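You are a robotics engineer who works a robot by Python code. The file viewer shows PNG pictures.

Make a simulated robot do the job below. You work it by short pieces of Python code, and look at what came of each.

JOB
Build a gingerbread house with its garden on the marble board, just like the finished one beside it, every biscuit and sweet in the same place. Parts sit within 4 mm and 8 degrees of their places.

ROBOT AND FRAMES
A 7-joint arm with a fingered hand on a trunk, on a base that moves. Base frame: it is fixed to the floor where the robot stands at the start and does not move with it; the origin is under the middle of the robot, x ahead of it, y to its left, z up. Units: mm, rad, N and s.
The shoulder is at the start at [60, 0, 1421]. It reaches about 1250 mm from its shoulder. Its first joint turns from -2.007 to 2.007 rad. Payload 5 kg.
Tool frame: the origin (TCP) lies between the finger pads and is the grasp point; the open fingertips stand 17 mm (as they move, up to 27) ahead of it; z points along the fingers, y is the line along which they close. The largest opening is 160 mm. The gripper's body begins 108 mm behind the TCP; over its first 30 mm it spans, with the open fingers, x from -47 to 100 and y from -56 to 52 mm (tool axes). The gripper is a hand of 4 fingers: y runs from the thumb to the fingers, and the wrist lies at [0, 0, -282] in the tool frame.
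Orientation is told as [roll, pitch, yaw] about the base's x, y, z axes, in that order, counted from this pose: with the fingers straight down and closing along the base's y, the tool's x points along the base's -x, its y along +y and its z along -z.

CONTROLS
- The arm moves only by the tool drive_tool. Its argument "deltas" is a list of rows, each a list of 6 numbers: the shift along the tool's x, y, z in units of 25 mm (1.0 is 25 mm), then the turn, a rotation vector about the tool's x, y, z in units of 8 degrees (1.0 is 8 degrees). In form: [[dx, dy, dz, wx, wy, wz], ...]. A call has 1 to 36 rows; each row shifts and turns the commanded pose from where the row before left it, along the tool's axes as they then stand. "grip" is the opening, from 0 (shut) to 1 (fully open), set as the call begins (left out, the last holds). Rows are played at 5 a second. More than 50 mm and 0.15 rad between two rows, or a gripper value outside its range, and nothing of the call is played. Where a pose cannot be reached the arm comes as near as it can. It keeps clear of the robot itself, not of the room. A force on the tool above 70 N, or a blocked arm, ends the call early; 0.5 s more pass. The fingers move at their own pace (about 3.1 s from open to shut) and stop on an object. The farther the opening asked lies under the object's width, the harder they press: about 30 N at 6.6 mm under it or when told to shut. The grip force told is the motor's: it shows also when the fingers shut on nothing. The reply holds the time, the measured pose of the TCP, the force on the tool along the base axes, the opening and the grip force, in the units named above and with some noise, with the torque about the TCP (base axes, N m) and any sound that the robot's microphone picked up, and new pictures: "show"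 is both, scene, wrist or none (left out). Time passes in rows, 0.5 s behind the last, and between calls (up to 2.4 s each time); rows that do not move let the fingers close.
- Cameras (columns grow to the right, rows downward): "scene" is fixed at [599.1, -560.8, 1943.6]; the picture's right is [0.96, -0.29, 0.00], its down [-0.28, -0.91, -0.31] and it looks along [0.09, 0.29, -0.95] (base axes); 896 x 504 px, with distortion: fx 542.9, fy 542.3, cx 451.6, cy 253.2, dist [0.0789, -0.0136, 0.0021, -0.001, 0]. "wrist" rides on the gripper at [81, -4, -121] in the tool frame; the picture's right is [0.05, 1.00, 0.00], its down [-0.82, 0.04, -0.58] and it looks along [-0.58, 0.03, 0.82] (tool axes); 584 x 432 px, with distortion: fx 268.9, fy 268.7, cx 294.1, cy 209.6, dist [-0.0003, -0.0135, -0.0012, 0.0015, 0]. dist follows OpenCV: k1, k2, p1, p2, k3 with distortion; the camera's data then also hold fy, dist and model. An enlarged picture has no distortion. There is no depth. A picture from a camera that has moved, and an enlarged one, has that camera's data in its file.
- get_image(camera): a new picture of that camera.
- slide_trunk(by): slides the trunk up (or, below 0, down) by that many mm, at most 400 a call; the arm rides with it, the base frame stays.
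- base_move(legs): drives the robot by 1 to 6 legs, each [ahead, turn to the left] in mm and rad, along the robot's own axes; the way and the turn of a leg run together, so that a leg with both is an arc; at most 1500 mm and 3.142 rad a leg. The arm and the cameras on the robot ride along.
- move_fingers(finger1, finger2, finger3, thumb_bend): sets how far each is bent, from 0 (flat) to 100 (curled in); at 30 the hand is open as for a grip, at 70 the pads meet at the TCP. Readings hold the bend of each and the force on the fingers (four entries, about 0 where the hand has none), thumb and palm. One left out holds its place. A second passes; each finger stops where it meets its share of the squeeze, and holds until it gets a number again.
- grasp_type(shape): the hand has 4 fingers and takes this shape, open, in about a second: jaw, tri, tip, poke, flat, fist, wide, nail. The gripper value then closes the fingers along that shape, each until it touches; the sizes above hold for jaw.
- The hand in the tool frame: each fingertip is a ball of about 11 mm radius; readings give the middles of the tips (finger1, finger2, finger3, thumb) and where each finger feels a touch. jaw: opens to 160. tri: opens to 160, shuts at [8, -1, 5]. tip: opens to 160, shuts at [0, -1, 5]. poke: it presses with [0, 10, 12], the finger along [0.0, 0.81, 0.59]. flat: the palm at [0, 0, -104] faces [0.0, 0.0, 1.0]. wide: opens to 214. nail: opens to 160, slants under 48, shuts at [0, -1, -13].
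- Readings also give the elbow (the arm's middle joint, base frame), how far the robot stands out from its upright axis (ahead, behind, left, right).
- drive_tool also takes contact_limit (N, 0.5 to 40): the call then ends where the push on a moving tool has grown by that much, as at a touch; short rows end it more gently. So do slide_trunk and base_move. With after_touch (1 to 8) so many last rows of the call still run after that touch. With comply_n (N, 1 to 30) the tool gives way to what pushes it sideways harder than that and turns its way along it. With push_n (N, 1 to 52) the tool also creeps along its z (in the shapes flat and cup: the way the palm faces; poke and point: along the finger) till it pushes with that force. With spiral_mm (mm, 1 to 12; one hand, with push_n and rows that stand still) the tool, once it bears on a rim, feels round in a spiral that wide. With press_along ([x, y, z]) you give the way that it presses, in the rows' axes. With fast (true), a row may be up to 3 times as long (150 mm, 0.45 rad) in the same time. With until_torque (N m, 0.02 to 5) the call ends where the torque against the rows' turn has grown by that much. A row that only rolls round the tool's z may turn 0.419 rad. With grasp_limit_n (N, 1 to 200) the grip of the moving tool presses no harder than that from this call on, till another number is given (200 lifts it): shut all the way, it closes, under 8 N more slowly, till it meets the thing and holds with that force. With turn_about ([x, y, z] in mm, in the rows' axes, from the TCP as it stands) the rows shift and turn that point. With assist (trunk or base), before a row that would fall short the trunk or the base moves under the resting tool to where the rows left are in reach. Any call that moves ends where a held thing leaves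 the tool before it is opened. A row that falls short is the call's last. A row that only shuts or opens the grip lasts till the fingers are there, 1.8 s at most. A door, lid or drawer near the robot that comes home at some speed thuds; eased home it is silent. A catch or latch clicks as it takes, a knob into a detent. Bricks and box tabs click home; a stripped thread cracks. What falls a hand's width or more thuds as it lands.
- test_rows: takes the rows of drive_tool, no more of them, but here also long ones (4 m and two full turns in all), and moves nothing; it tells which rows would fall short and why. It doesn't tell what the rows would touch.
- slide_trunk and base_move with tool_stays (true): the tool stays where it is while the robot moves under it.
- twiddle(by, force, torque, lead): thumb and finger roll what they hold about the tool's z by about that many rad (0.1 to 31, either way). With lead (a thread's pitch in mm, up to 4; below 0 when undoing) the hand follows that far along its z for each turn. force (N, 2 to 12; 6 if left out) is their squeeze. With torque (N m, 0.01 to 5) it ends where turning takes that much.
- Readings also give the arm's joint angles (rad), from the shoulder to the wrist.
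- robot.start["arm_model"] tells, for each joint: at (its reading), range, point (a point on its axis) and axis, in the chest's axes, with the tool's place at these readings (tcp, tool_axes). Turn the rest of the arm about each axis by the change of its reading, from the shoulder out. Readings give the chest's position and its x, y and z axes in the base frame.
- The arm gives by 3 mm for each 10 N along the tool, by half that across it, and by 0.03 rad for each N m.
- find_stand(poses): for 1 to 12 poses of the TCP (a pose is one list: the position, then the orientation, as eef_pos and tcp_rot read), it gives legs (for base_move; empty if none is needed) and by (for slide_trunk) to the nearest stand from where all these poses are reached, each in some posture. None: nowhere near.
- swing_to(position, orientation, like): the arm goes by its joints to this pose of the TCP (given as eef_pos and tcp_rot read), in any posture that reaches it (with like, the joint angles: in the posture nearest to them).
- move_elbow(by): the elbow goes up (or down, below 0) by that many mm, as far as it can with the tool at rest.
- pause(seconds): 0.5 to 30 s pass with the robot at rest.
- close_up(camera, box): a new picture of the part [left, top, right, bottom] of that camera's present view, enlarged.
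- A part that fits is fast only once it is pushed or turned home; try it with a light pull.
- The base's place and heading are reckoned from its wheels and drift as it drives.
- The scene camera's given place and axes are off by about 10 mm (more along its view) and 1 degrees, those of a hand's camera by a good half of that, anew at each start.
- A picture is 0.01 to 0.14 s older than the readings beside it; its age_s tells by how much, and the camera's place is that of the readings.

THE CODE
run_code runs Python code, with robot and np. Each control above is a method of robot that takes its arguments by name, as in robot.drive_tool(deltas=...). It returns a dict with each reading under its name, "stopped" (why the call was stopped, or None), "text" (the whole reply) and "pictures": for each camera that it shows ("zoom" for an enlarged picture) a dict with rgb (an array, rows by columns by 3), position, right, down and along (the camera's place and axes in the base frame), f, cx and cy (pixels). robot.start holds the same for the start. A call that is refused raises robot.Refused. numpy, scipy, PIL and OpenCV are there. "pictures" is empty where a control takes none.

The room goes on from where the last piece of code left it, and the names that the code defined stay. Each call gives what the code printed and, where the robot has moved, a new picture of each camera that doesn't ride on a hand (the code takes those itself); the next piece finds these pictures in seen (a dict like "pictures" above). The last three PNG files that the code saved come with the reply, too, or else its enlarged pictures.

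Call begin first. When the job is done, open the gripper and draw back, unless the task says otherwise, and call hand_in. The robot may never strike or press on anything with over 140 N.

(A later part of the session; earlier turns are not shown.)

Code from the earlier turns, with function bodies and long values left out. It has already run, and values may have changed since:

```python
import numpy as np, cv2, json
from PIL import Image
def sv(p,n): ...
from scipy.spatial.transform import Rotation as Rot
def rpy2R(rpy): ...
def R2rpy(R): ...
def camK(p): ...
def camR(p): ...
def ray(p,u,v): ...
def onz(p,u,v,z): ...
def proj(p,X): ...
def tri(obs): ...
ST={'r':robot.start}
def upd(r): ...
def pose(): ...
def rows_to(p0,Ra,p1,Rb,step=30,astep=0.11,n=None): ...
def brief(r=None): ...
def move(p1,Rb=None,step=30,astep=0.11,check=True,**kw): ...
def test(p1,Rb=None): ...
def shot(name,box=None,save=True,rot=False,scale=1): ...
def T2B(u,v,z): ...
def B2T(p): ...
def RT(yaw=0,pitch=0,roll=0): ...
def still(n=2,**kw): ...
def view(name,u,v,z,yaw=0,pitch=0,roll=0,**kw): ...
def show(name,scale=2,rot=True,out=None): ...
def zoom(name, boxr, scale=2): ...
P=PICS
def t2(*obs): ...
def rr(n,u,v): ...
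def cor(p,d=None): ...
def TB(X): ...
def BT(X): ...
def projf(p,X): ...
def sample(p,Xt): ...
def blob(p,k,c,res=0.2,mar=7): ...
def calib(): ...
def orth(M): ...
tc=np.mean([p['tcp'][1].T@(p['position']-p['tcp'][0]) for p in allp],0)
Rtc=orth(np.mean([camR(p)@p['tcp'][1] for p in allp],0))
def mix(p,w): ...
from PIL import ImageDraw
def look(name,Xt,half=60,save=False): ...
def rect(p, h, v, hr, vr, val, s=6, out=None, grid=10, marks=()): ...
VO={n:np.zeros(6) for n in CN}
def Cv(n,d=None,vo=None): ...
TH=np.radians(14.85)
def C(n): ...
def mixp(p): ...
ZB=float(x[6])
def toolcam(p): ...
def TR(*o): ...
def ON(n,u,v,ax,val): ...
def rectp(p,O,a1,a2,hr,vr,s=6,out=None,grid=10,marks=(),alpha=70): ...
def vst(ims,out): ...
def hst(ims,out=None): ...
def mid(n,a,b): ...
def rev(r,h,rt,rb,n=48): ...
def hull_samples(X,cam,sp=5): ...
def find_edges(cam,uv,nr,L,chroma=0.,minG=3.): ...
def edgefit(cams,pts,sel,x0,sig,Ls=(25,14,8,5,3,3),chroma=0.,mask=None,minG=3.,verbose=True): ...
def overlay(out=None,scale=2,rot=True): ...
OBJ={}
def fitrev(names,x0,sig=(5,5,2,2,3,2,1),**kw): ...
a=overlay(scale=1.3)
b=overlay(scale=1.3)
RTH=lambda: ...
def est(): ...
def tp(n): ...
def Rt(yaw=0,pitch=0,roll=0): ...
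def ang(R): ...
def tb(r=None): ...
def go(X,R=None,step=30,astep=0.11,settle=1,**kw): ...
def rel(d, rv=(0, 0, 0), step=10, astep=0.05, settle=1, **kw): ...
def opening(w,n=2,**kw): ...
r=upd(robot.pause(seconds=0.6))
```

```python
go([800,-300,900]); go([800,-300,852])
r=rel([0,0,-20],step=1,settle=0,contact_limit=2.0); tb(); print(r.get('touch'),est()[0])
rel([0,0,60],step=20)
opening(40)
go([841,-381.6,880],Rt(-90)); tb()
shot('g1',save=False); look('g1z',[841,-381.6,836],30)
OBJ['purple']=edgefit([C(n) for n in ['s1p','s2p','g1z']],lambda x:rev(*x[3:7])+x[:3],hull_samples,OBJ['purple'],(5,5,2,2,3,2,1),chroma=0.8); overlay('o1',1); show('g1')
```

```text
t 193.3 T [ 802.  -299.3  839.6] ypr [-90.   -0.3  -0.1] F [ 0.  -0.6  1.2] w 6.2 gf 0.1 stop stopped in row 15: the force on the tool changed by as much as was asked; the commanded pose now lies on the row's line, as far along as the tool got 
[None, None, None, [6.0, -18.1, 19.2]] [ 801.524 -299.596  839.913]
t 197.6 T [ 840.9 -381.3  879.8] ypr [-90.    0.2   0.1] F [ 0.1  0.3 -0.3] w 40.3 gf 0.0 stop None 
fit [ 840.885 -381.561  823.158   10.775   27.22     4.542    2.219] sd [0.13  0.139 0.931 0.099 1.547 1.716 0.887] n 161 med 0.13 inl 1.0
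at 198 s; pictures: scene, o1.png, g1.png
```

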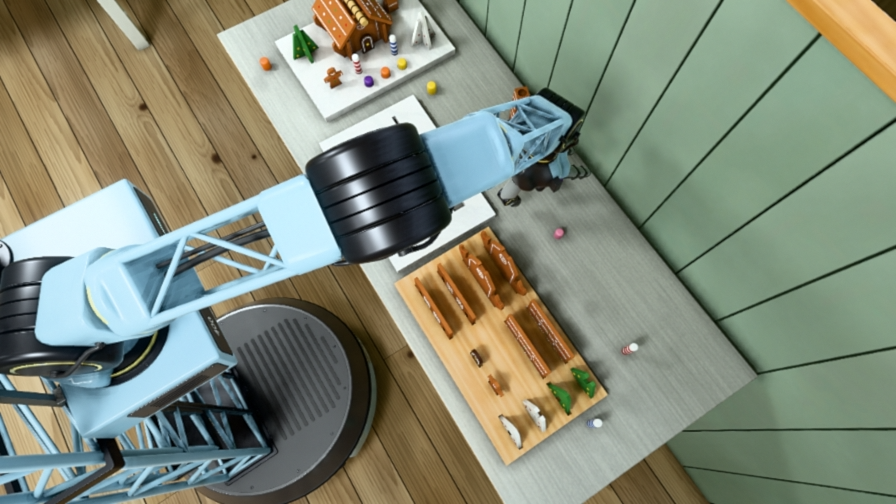

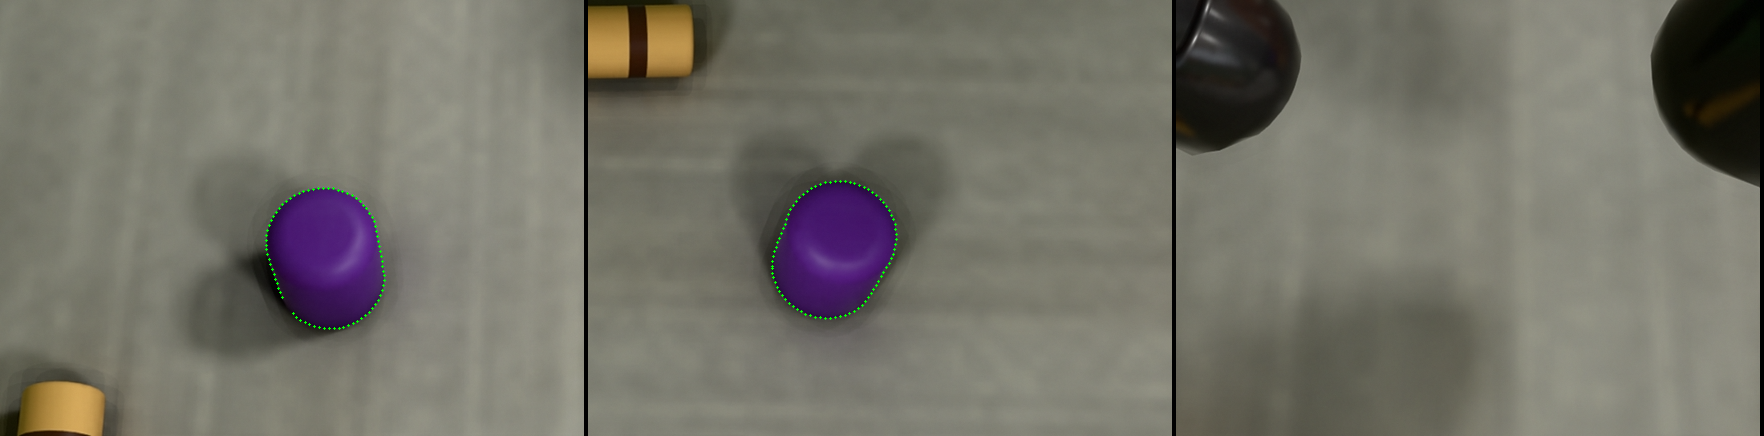

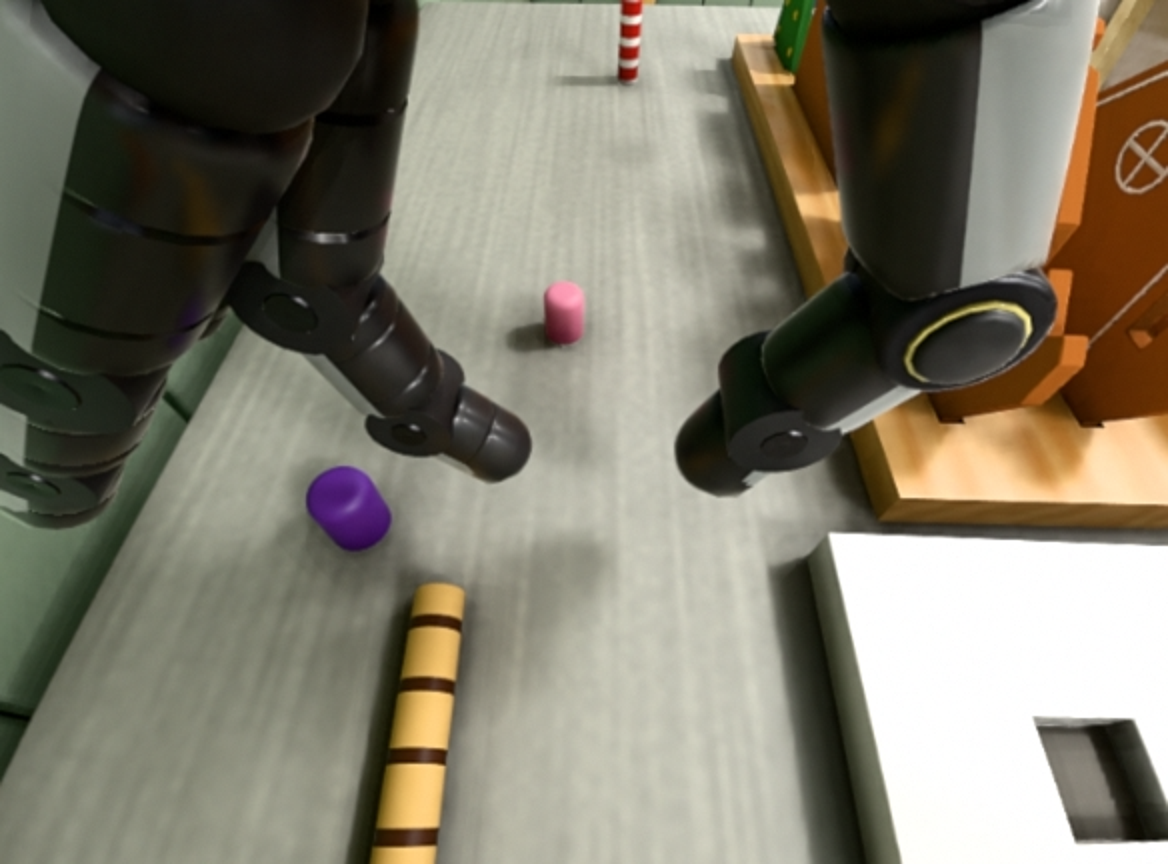

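```python
print(ST['r']['text'])
rel([0,0,120],step=20); tb()
go([830,-330,1010],Rt(-90,10),settle=2); shot('s3',save=False); show('s3')
print(ON('g1',343,490,'z',848))
```

```text
clock: 197.6
eef_pos: [910.5, -153.1, 879.8]
tcp_rot: [0.002, 0.004, -1.311]
force: [0.0, 0.3, -0.3]
wrist_torque: [-0.01, 0.03, -0.01]
grip_width: 40.3
gripper_force: 0.0
shape: tip
bend: [1.0, 60.0, 1.0, 60.0]
finger forces: [0.1, 0.0, 0.1, 0.1, 0.1, 0.0]
fingertips: [[30.3, 125.2, -15.4], [1.0, 31.0, 6.3], [-31.0, 125.1, -14.6], [-0.1, -33.9, 4.1]]
joint angles: [0.463, 1.007, 0.552, 1.518, -0.654, 0.805, 0.367]
elbow: [605.3, -344.4, 1453.3]
joints allow a turn about the tool's z of: [3.84, -3.665]
trunk travel left (down, up): [-576.0, 414.0]
robot x, y, heading: [112.5, -305.3, 0.286]
stands out: [951.0, 310.0, 350.0, 350.0]
chest position: [110.8, -304.4, 1219.9]
chest axes: [[0.9598, 0.2806, -0.0003], [-0.2806, 0.9598, 0.0001], [0.0003, 0.0, 1.0]]
t 199.5 T [ 841.5 -381.  1000. ] ypr [-90.    0.2   0.2] F [ 0.  -0.3  0.6] w 40.3 gf 0.0 stop None 
[ 924.41  -378.251  848.   ]
at 200 s; pictures: scene, s3.png
```

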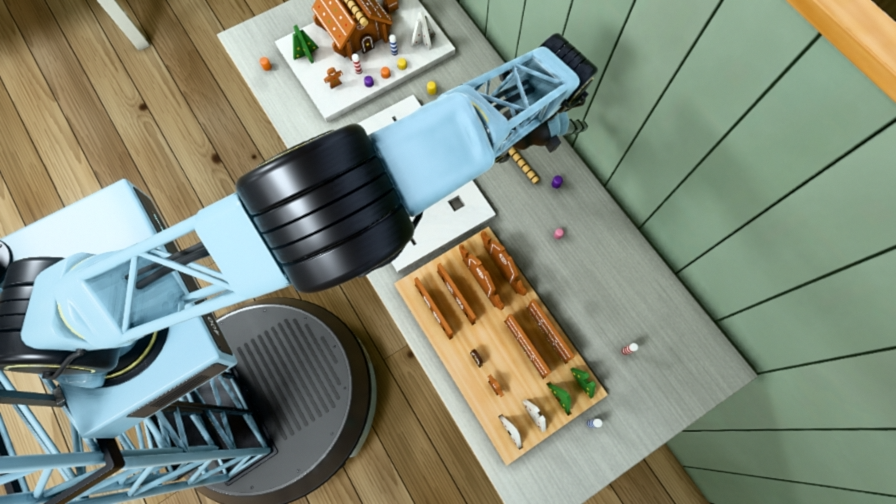

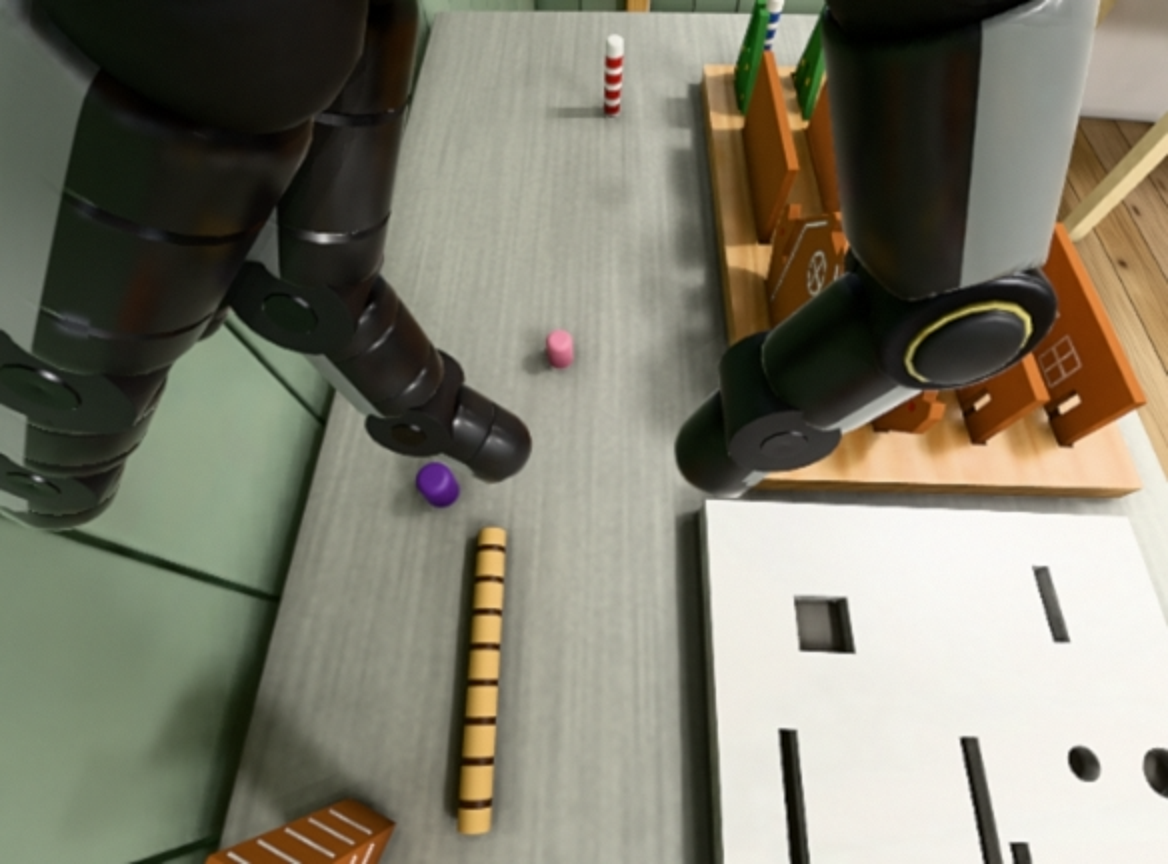

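```python
look('s3p',[924,-378,836],30)
go([880,-378,1010],Rt(0),settle=0); go([924,-378,890],Rt(0),settle=2); tb()
look('g2z',[924,-378,836],28); show('g2z_f',out='o2')
ZT=821.5
OBJ['purple']=edgefit([C(n) for n in ['s3p','g2z']],lambda x:rev(*x[3:7])+x[:3],hull_samples,[924.4,-378.3,822,10.8,28,4.5,2],(5,5,2,.3,1,1,1),chroma=0.8); overlay('o1',1.3)
```

```text
t 205.5 T [ 924.1 -377.1  890.3] ypr [-0.1  0.1  0.1] F [-0.2  0.1 -0.5] w 40.3 gf 0.0 stop None 
fit [ 927.246 -380.019  819.732   10.935   27.449    4.956    1.851] sd [0.133 0.052 0.708 0.058 0.738 0.826 0.763] n 213 med 0.2 inl 0.98
at 206 s; pictures: scene, o2.png, o1.png
```

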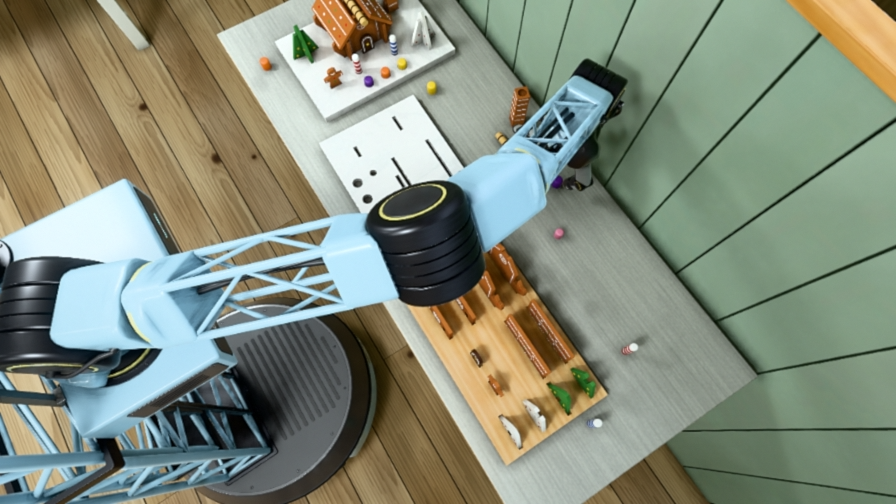

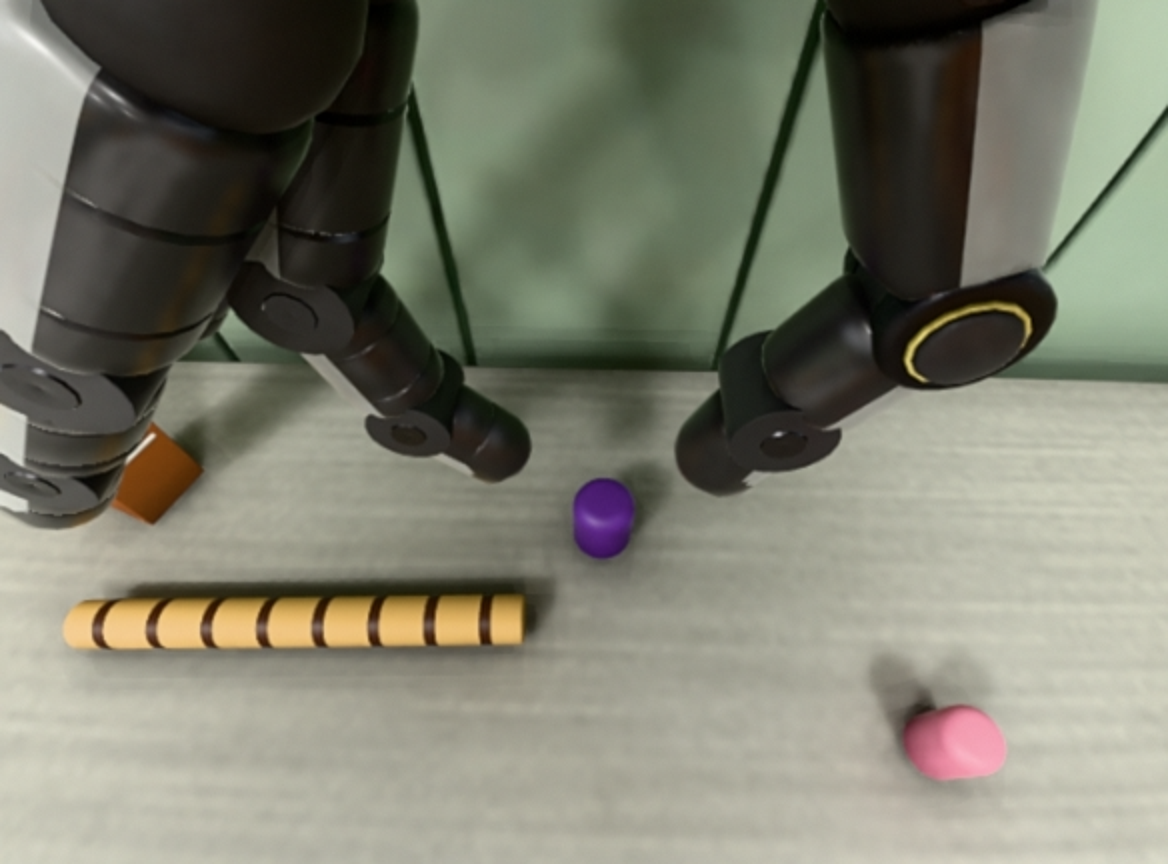

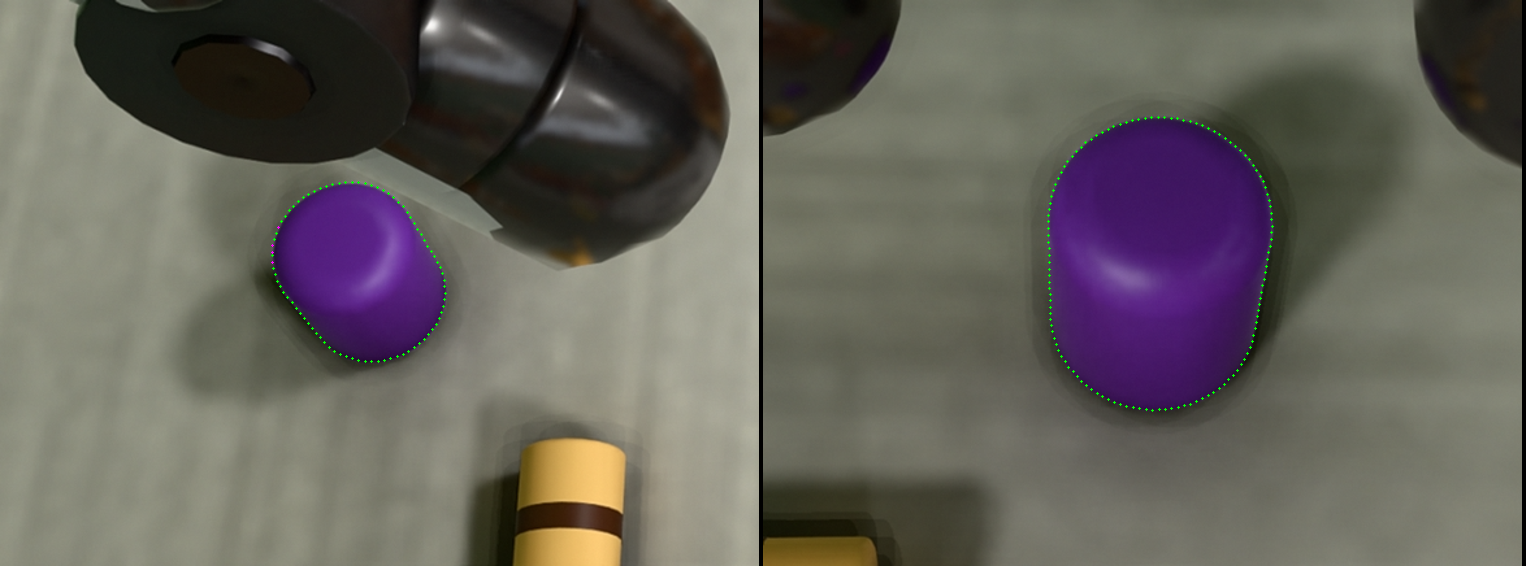

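```python
ZT=820.0
def hand(r=None):
    r=r or ST['r']; print('   tips',r['fingertips'],'touch',r.get('touch'),'ff',r['finger forces'])
go([927.2,-378.8,870],Rt(0)); p0,_=est()
r=rel(np.array([927.2,-378.8,844.5])-p0,step=5,contact_limit=5); tb(); 
look('g3z',[927,-380,836],28); show('g3z',out='o1')
r=still(1,grip=0,grasp_limit_n=8); r=still(4); tb(); hand()
look('g4z',[927,-380,836],28); show('g4z',out='o2')
```

```text
t 208.2 T [ 926.9 -378.   845.6] ypr [-0.2 -0.1 -0.1] F [-0.2  0.8 -0.6] w 40.3 gf 0.0 stop None 
t 211.1 T [ 927.1 -377.9  845.4] ypr [-0.2 -0.1  0.1] F [-0.2 -0.  -0.2] w 17.7 gf 8.5 stop None 
   tips [[30.5, 97.8, 2.9], [-0.7, 20.0, 6.2], [-30.1, 95.3, 3.6], [0.2, -19.8, 3.6]] touch [[36.0, 98.4, 11.9], [0.3, 12.4, 6.2], None, [0.4, -10.9, 3.3]] ff [0.3, 7.1, 0.0, 0.0, 7.3, 0.1]
at 211 s; pictures: scene, o1.png, o2.png
```

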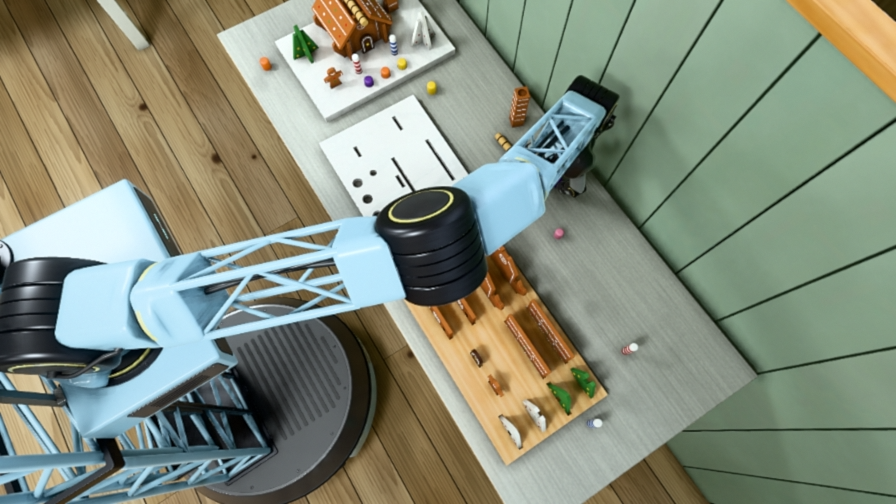

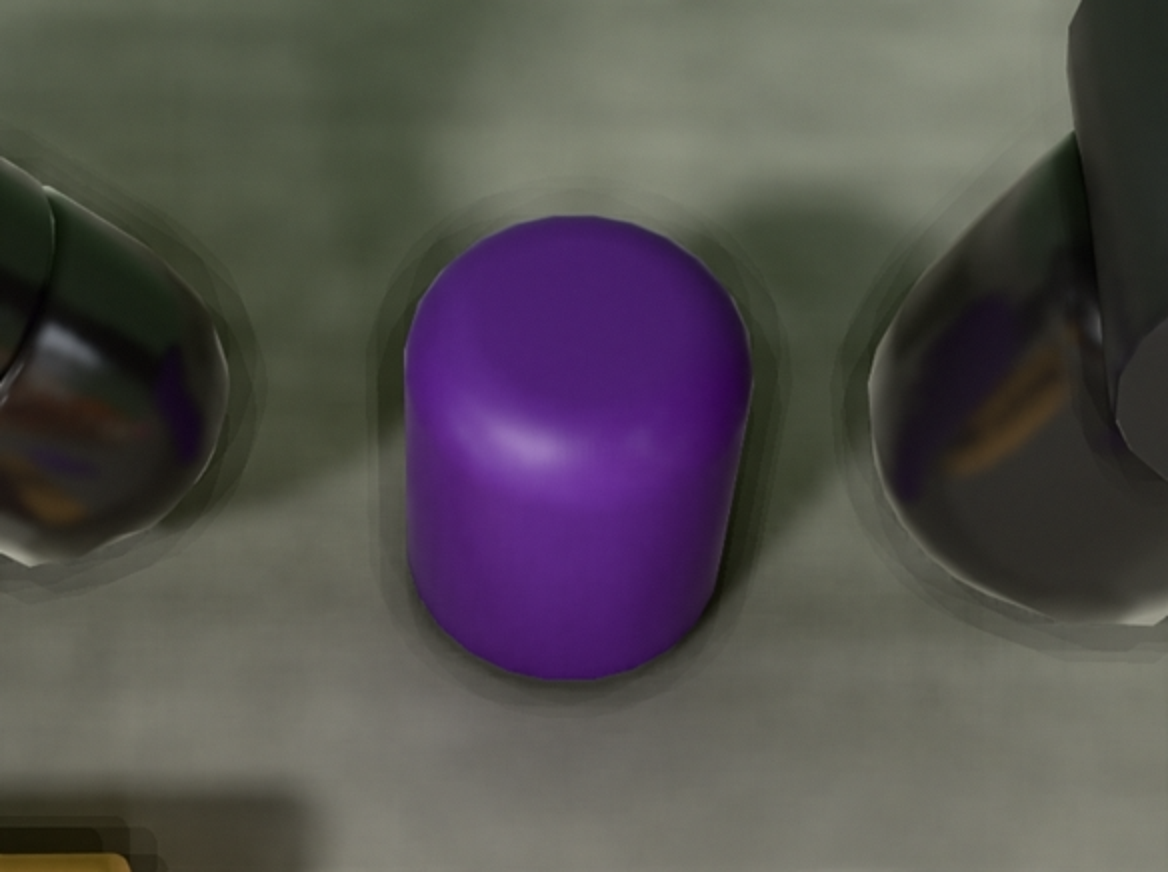

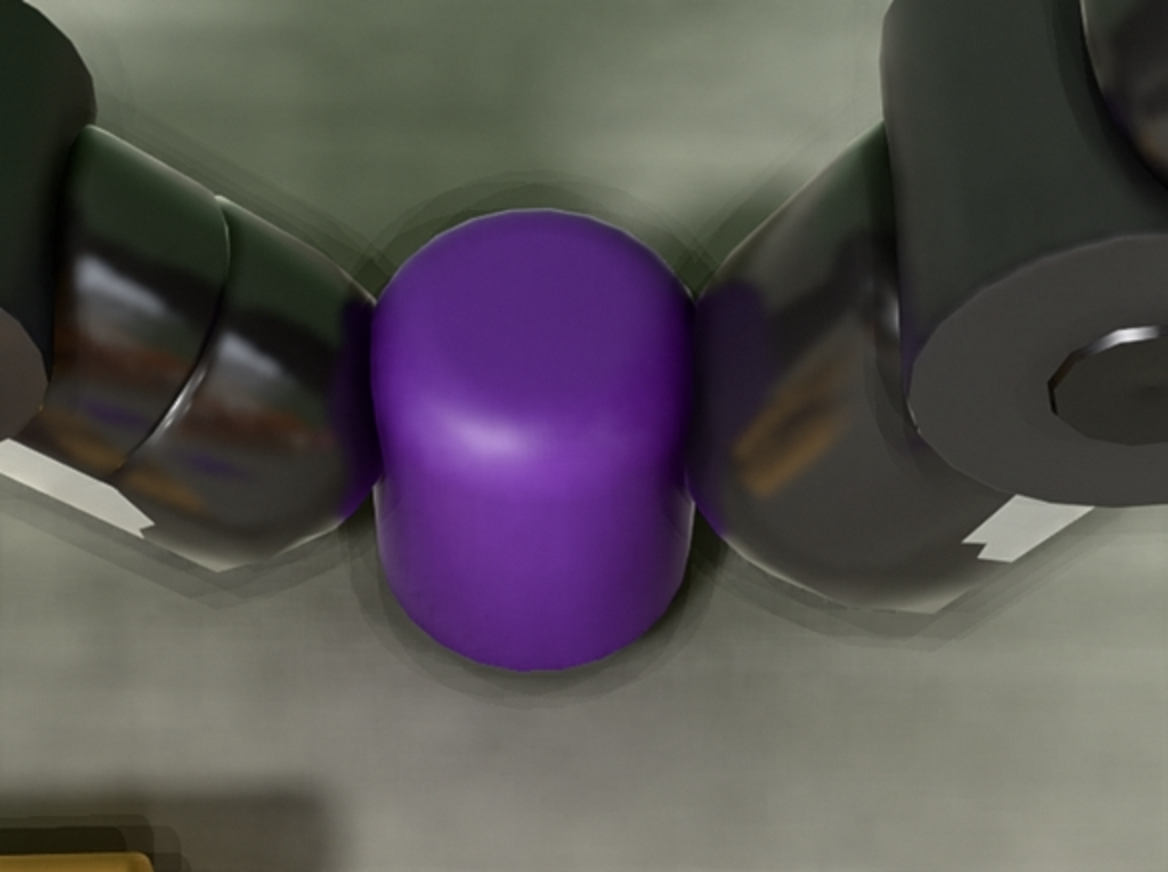

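```python
r=rel([0,0,40],step=8); tb(); hand(); print(r['bend'])
r=rel([-30,0,90],step=20); tb(); hand(); print(r['bend'])
look('g5z',est()[0]+[0,0,-10],28); show('g5z',out='o1'); show('g5z_f',out='o2')
```

```text
t 212.5 T [ 927.2 -378.5  886.3] ypr [-0.2 -0.2 -0.1] F [-0.2 -0.8 -0.3] w 17.7 gf 8.7 stop None 
   tips [[30.0, 98.2, 3.9], [-0.7, 20.0, 6.2], [-30.1, 95.3, 3.6], [0.2, -19.8, 3.6]] touch [None, [-0.8, 12.0, 6.1], None, [-0.4, -10.1, 4.3]] ff [0.0, 7.3, 0.0, 0.1, 7.4, 0.0]
[24.0, 66.0, 27.0, 66.0]
t 214.0 T [ 897.2 -377.7  975.8] ypr [-0.2 -0.2 -0.1] F [ 0.2 -0.4 -0.3] w 17.7 gf 8.0 stop None 
   tips [[30.0, 98.2, 3.9], [-0.7, 20.0, 6.2], [-30.1, 95.3, 3.6], [0.2, -19.8, 3.6]] touch [None, [0.1, 11.4, 5.4], None, [0.3, -10.2, 3.6]] ff [0.1, 7.3, 0.0, 0.0, 7.3, 0.1]
[24.0, 66.0, 27.0, 66.0]
at 214 s; pictures: scene, o1.png, o2.png
```

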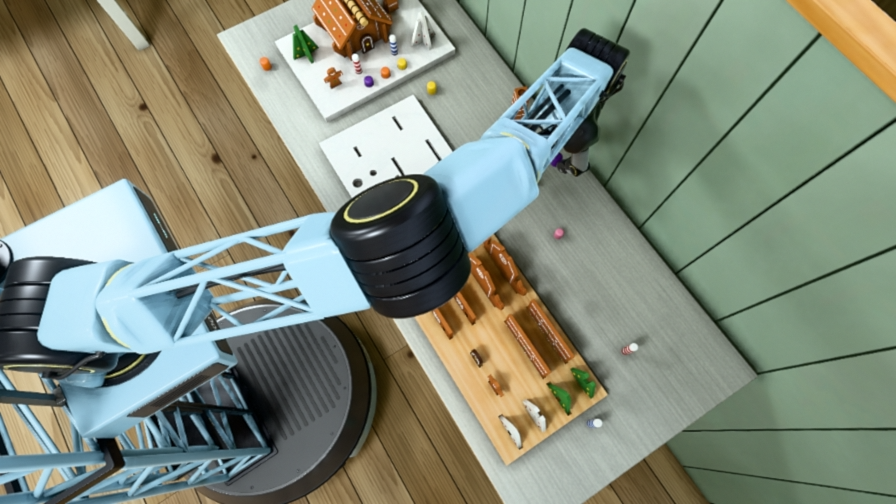

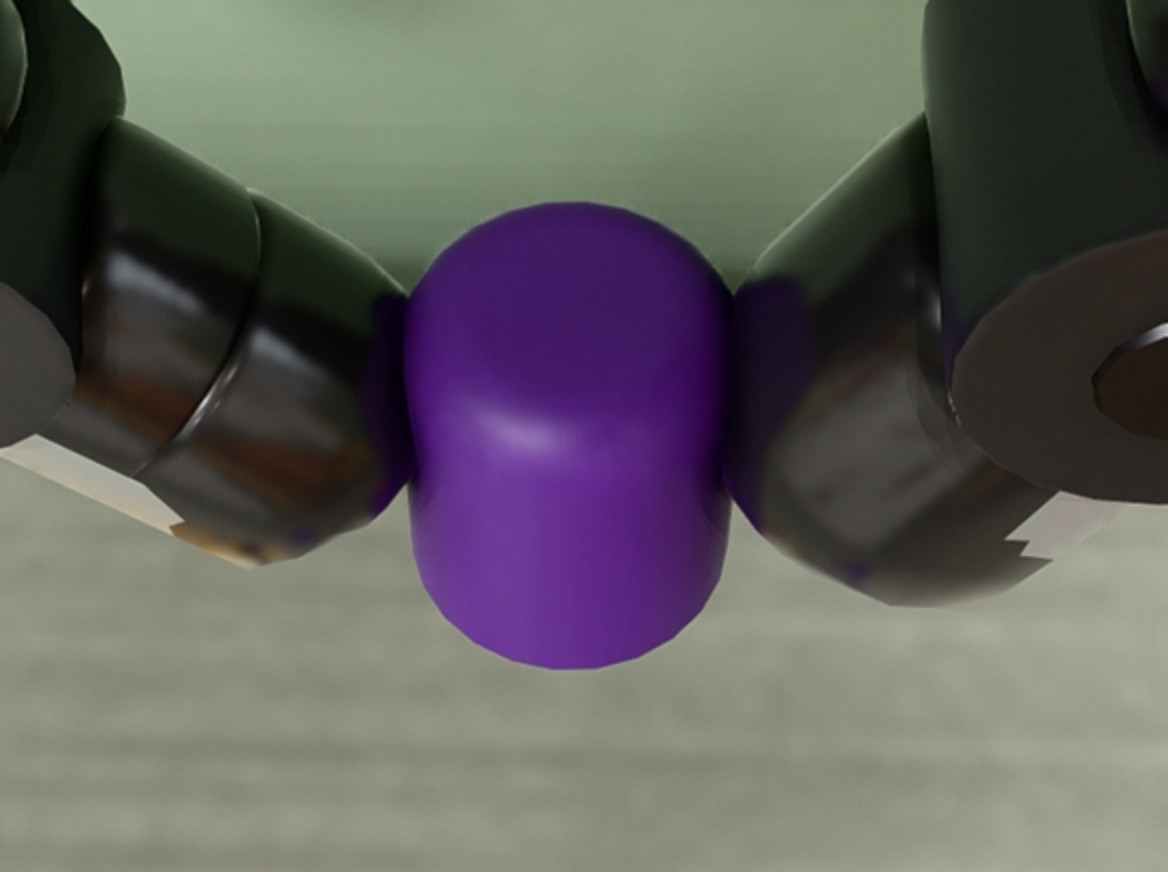

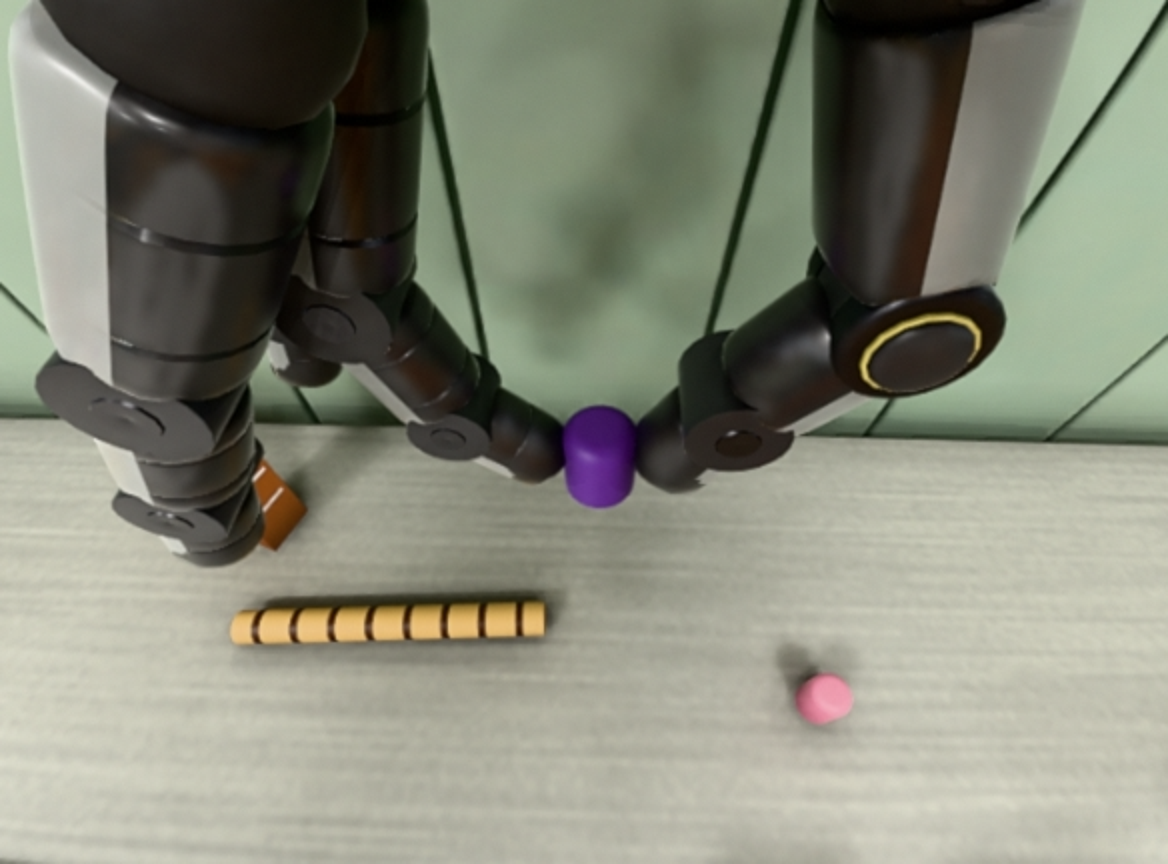

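```python
BF={'g0':(542.15,-195.6,23.3),'g1':(542.15,-241.6,23.3),'g2':(542.15,-149.6,23.3),'sB':(584.2,-245.57,16.3),'sR':(584.2,-145.57,16.3),
 'tW':(578.35,-323.7,9.2,41.2),'man':(580.0,-80.4,9.2,29.2),'door':(626.2,-195.55,9.2,33.2),'gF':(640.2,-195.55,9.2,121.2),'gB':(730.2,-195.55,9.2,121.2),'chim':(705.2,-307.4,29.2,29.2),'tG':(695.0,-63.3,9.2,41.2)}
USED=set()
def outline(k):
    f=BF[k]
    if len(f)==3: t=np.arange(24)*np.pi/12; return np.c_[f[0]+f[2]/2*np.cos(t),f[1]+f[2]/2*np.sin(t),np.full(24,ZB)]
    return np.array([[f[0]+a*f[2]/2,f[1]+b*f[3]/2,ZB] for a,b in [(-1,-1),(1,-1),(1,1),(-1,1)]])
def seg_samples(X,E,cam,sp=4,end=2.5):
    uv=projf(cam,TB(X)); S=[]; dep=(TB(X)-cam['position'])@cam['along']
    for i,j in E:
        if min(dep[i],dep[j])<20: continue
        L=np.linalg.norm(uv[j]-uv[i])
        if L>5000: continue
        if L<2*end+sp: S.append((i,j,.5))
        else: S+=[(i,j,t/L) for t in np.linspace(end,L-end,int((L-2*end)/sp)+1)]
    return np.array(S)
def reg(name,skip=(),verbose=False,Ls=(4,3,2,2)):
    VO.pop(name,None); c=C(name); Xs=[];E=[];cen=[]
    for k in BF:
        if k in USED or k in skip: continue
        o=outline(k); n0=len(Xs); Xs+=list(o); E+=[(n0+i,n0+(i+1)%len(o)) for i in range(len(o))]
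    Xs=np.array(Xs); cp=BT(c['position'])
    def sel(X,cam):
        S=seg_samples(X,E,cam); i,j,t=S[:,0].astype(int),S[:,1].astype(int),S[:,2:3]; Y=X[i]*(1-t)+X[j]*t; d=X[j]-X[i]; d/=np.linalg.norm(d,axis=1)[:,None]; n=np.c_[d[:,1],-d[:,0],0*d[:,0]]
        a=sample(cam,(Y+2.5*n)[None])[0].astype(float); b=sample(cam,(Y-2*n)[None])[0].astype(float)
        ok=(a.min(1)>110)&(np.ptp(a,axis=1)<25)&(b.mean(1)<a.mean(1)-15)&(np.ptp(b,axis=1)<35)
        return S[ok]
    pts=lambda x:(Xs-cp)@Rot.from_rotvec(x[3:]).as_matrix().T+cp+x[:3]
    x=edgefit([c],pts,sel,np.zeros(6),[.6,.6,.6,.001,.001,.001],Ls=Ls,verbose=verbose)
    # board moved by (R,t) about the camera  ==  camera moved by the inverse
    Rm=RTH()@Rot.from_rotvec(x[3:]).as_matrix()@RTH().T; Rc=camR(c); Rn=Rc@Rm
    VO[name]=np.r_[-TB(x[:3]),Rot.from_matrix(Rn@Rc.T).as_rotvec()]
    reg.n=sum(len(d[1]) for d in edgefit.last[0])
    return tp(name)
FL=np.diag([1.,-1,-1])
def inhand_rev(name,dims,x0,sig=(2,2,.5,.05,.05),**kw):
    B=rev(*dims)@FL; g=np.array([0,0,5.])
    # x: bottom centre in the tool frame, tilts about tool x and y
    pts=lambda x:B@Rot.from_rotvec([x[3],x[4],0]).as_matrix().T+x[:3]
    x=edgefit([toolcam(P[name])],pts,hull_samples,x0,sig,**kw); print('  tilt deg',np.degrees(x[3:5])); return x
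GD=(10.95,27.6,4.9,1.9)
def lookt(name,Xtool,half=30):
    p0,R=pose(); return look(name,BT(p0+R@np.array(Xtool,float)),half)
xh=inhand_rev('g5z',GD,[0,0,25.3,0,0],chroma=.7); a=overlay(scale=1.3)
go([760,-250,1000],Rt(-45),settle=0); go([542.15,-149.6,900],Rt(-90),settle=0); go([542.15,-149.6,875],Rt(-90),settle=2); tb()
lookt('g6z',[0,0,15],25)
xh=inhand_rev('g6z',GD,[0,0,25.3,0,0],chroma=.7); b=overlay(scale=1.3); hst([a,b],'o1')
p0,R=reg('g6z_f',verbose=True); overlay('o2'); print(p0,ang(R),'bottom',p0+R@xh[:3])
```

```text
fit [-1.06   0.258 25.337  0.026 -0.021] sd [0.21  0.096 0.463 0.008 0.014] n 100 med 0.24 inl 0.95
  tilt deg [ 1.464 -1.186]
t 219.4 T [ 541.1 -147.7  873.8] ypr [-89.9  -0.1  -0.1] F [-0.9  0.4 -0.4] w 18.1 gf 7.3 stop None 
fit [-0.918  0.215 25.331  0.024 -0.006] sd [0.211 0.11  0.47  0.007 0.014] n 112 med 0.43 inl 0.83
  tilt deg [ 1.37  -0.335]
fit [-0.01  -0.354 -0.522  0.     0.    -0.   ] sd [0.204 0.244 0.266 0.001 0.001 0.001] n 231 med 0.22 inl 1.0
[ 541.338 -147.485  874.246] [-89.864  -0.049  -0.144] bottom [ 541.491 -148.424  848.915]
at 219 s; pictures: scene, o1.png, o2.png
```

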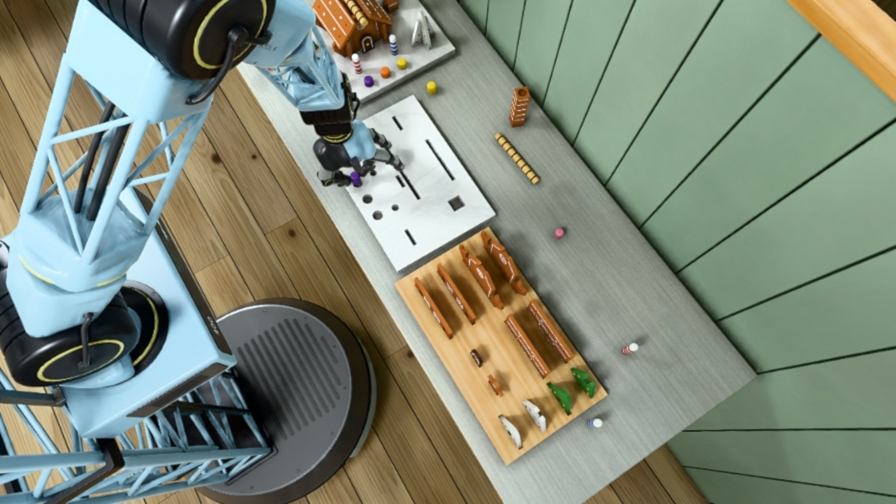

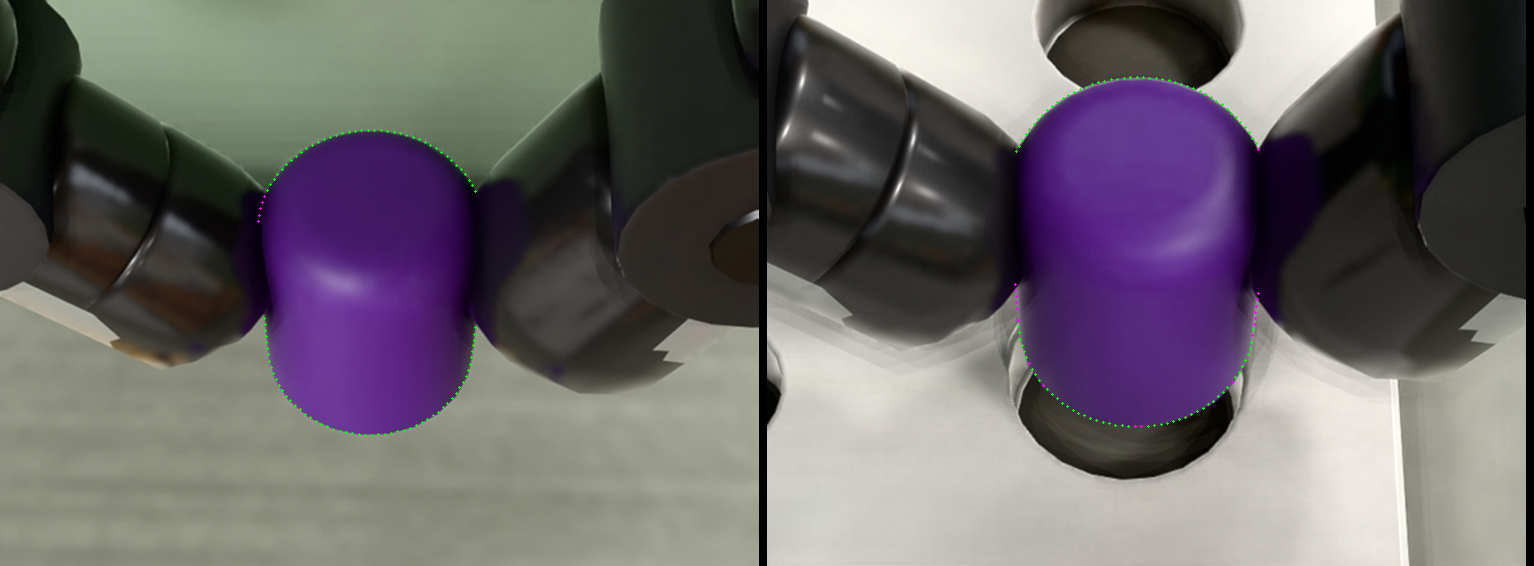

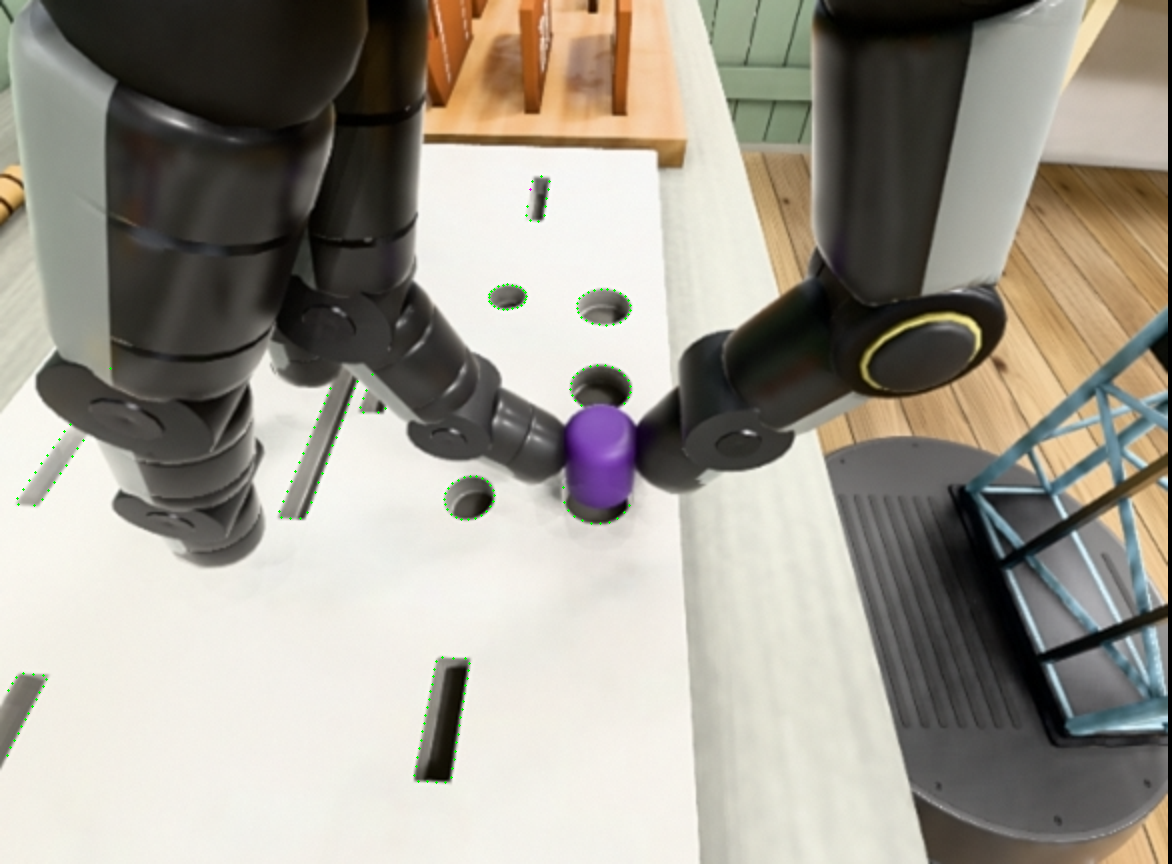

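```python
def where(Xh,Rh=None,skip=()):
    shot('_w',save=False); p0,R=reg('_w',skip=skip); X=p0+R@Xh
    return X,(R if Rh is None else R@Rh),p0
def servo(Xh,tgt,Rh=None,Rtg=None,tol=0.2,n=4,skip=()):
    for it in range(n+1):
        X,Ro,p0=where(Xh,Rh,skip); d=np.array(tgt)-X; rv_=np.zeros(3)
        if Rtg is not None: rv_=Rot.from_matrix(Rtg@Ro.T).as_rotvec()
        print('  err',(-d).round(2),'rot',np.degrees(-rv_).round(2),'n',reg.n)
        if it==n or (np.hypot(*d[:2])<tol and abs(d[2])<1 and np.degrees(np.linalg.norm(rv_))<0.2): return X,Ro,p0
        dp=d+(X-p0)-Rot.from_rotvec(rv_).as_matrix()@(X-p0)
        r=rel(dp,np.degrees(rv_),step=5,settle=2,contact_limit=5)
        if r['stopped']: tb(); return X,Ro,p0
servo(xh[:3],[542.15,-149.6,ZB+2.5])
r=rel([0,0,-7],step=1,contact_limit=2.5); tb(); hand(); print(where(xh[:3])[0])
lookt('g7z',[0,0,15],25); show('g7z',out='o1')
```

```text
err [-0.66  1.17  7.54] rot [-0. -0. -0.] n 231
  err [ 0.36 -0.36 -0.06] rot [-0. -0. -0.] n 224
  err [-0.34  0.45 -0.26] rot [-0. -0. -0.] n 217
  err [ 0.   -0.82 -0.22] rot [-0. -0. -0.] n 221
  err [-0.29  0.62  0.58] rot [-0. -0. -0.] n 220
t 224.6 T [ 542.6 -148.8  859.5] ypr [-89.9  -0.1  -0.1] F [ 0.6 -0.6  0.3] w 18.1 gf 8.4 stop None 
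   tips [[30.0, 98.2, 3.9], [0.6, 20.3, 5.9], [-30.1, 95.3, 3.6], [0.2, -19.8, 3.6]] touch [None, [0.3, 11.5, 6.4], None, [-0.2, -9.8, 3.6]] ff [0.1, 7.6, 0.0, 0.0, 7.6, 0.0]
[ 542.44  -149.329  834.407]
at 225 s; pictures: scene, o1.png
```

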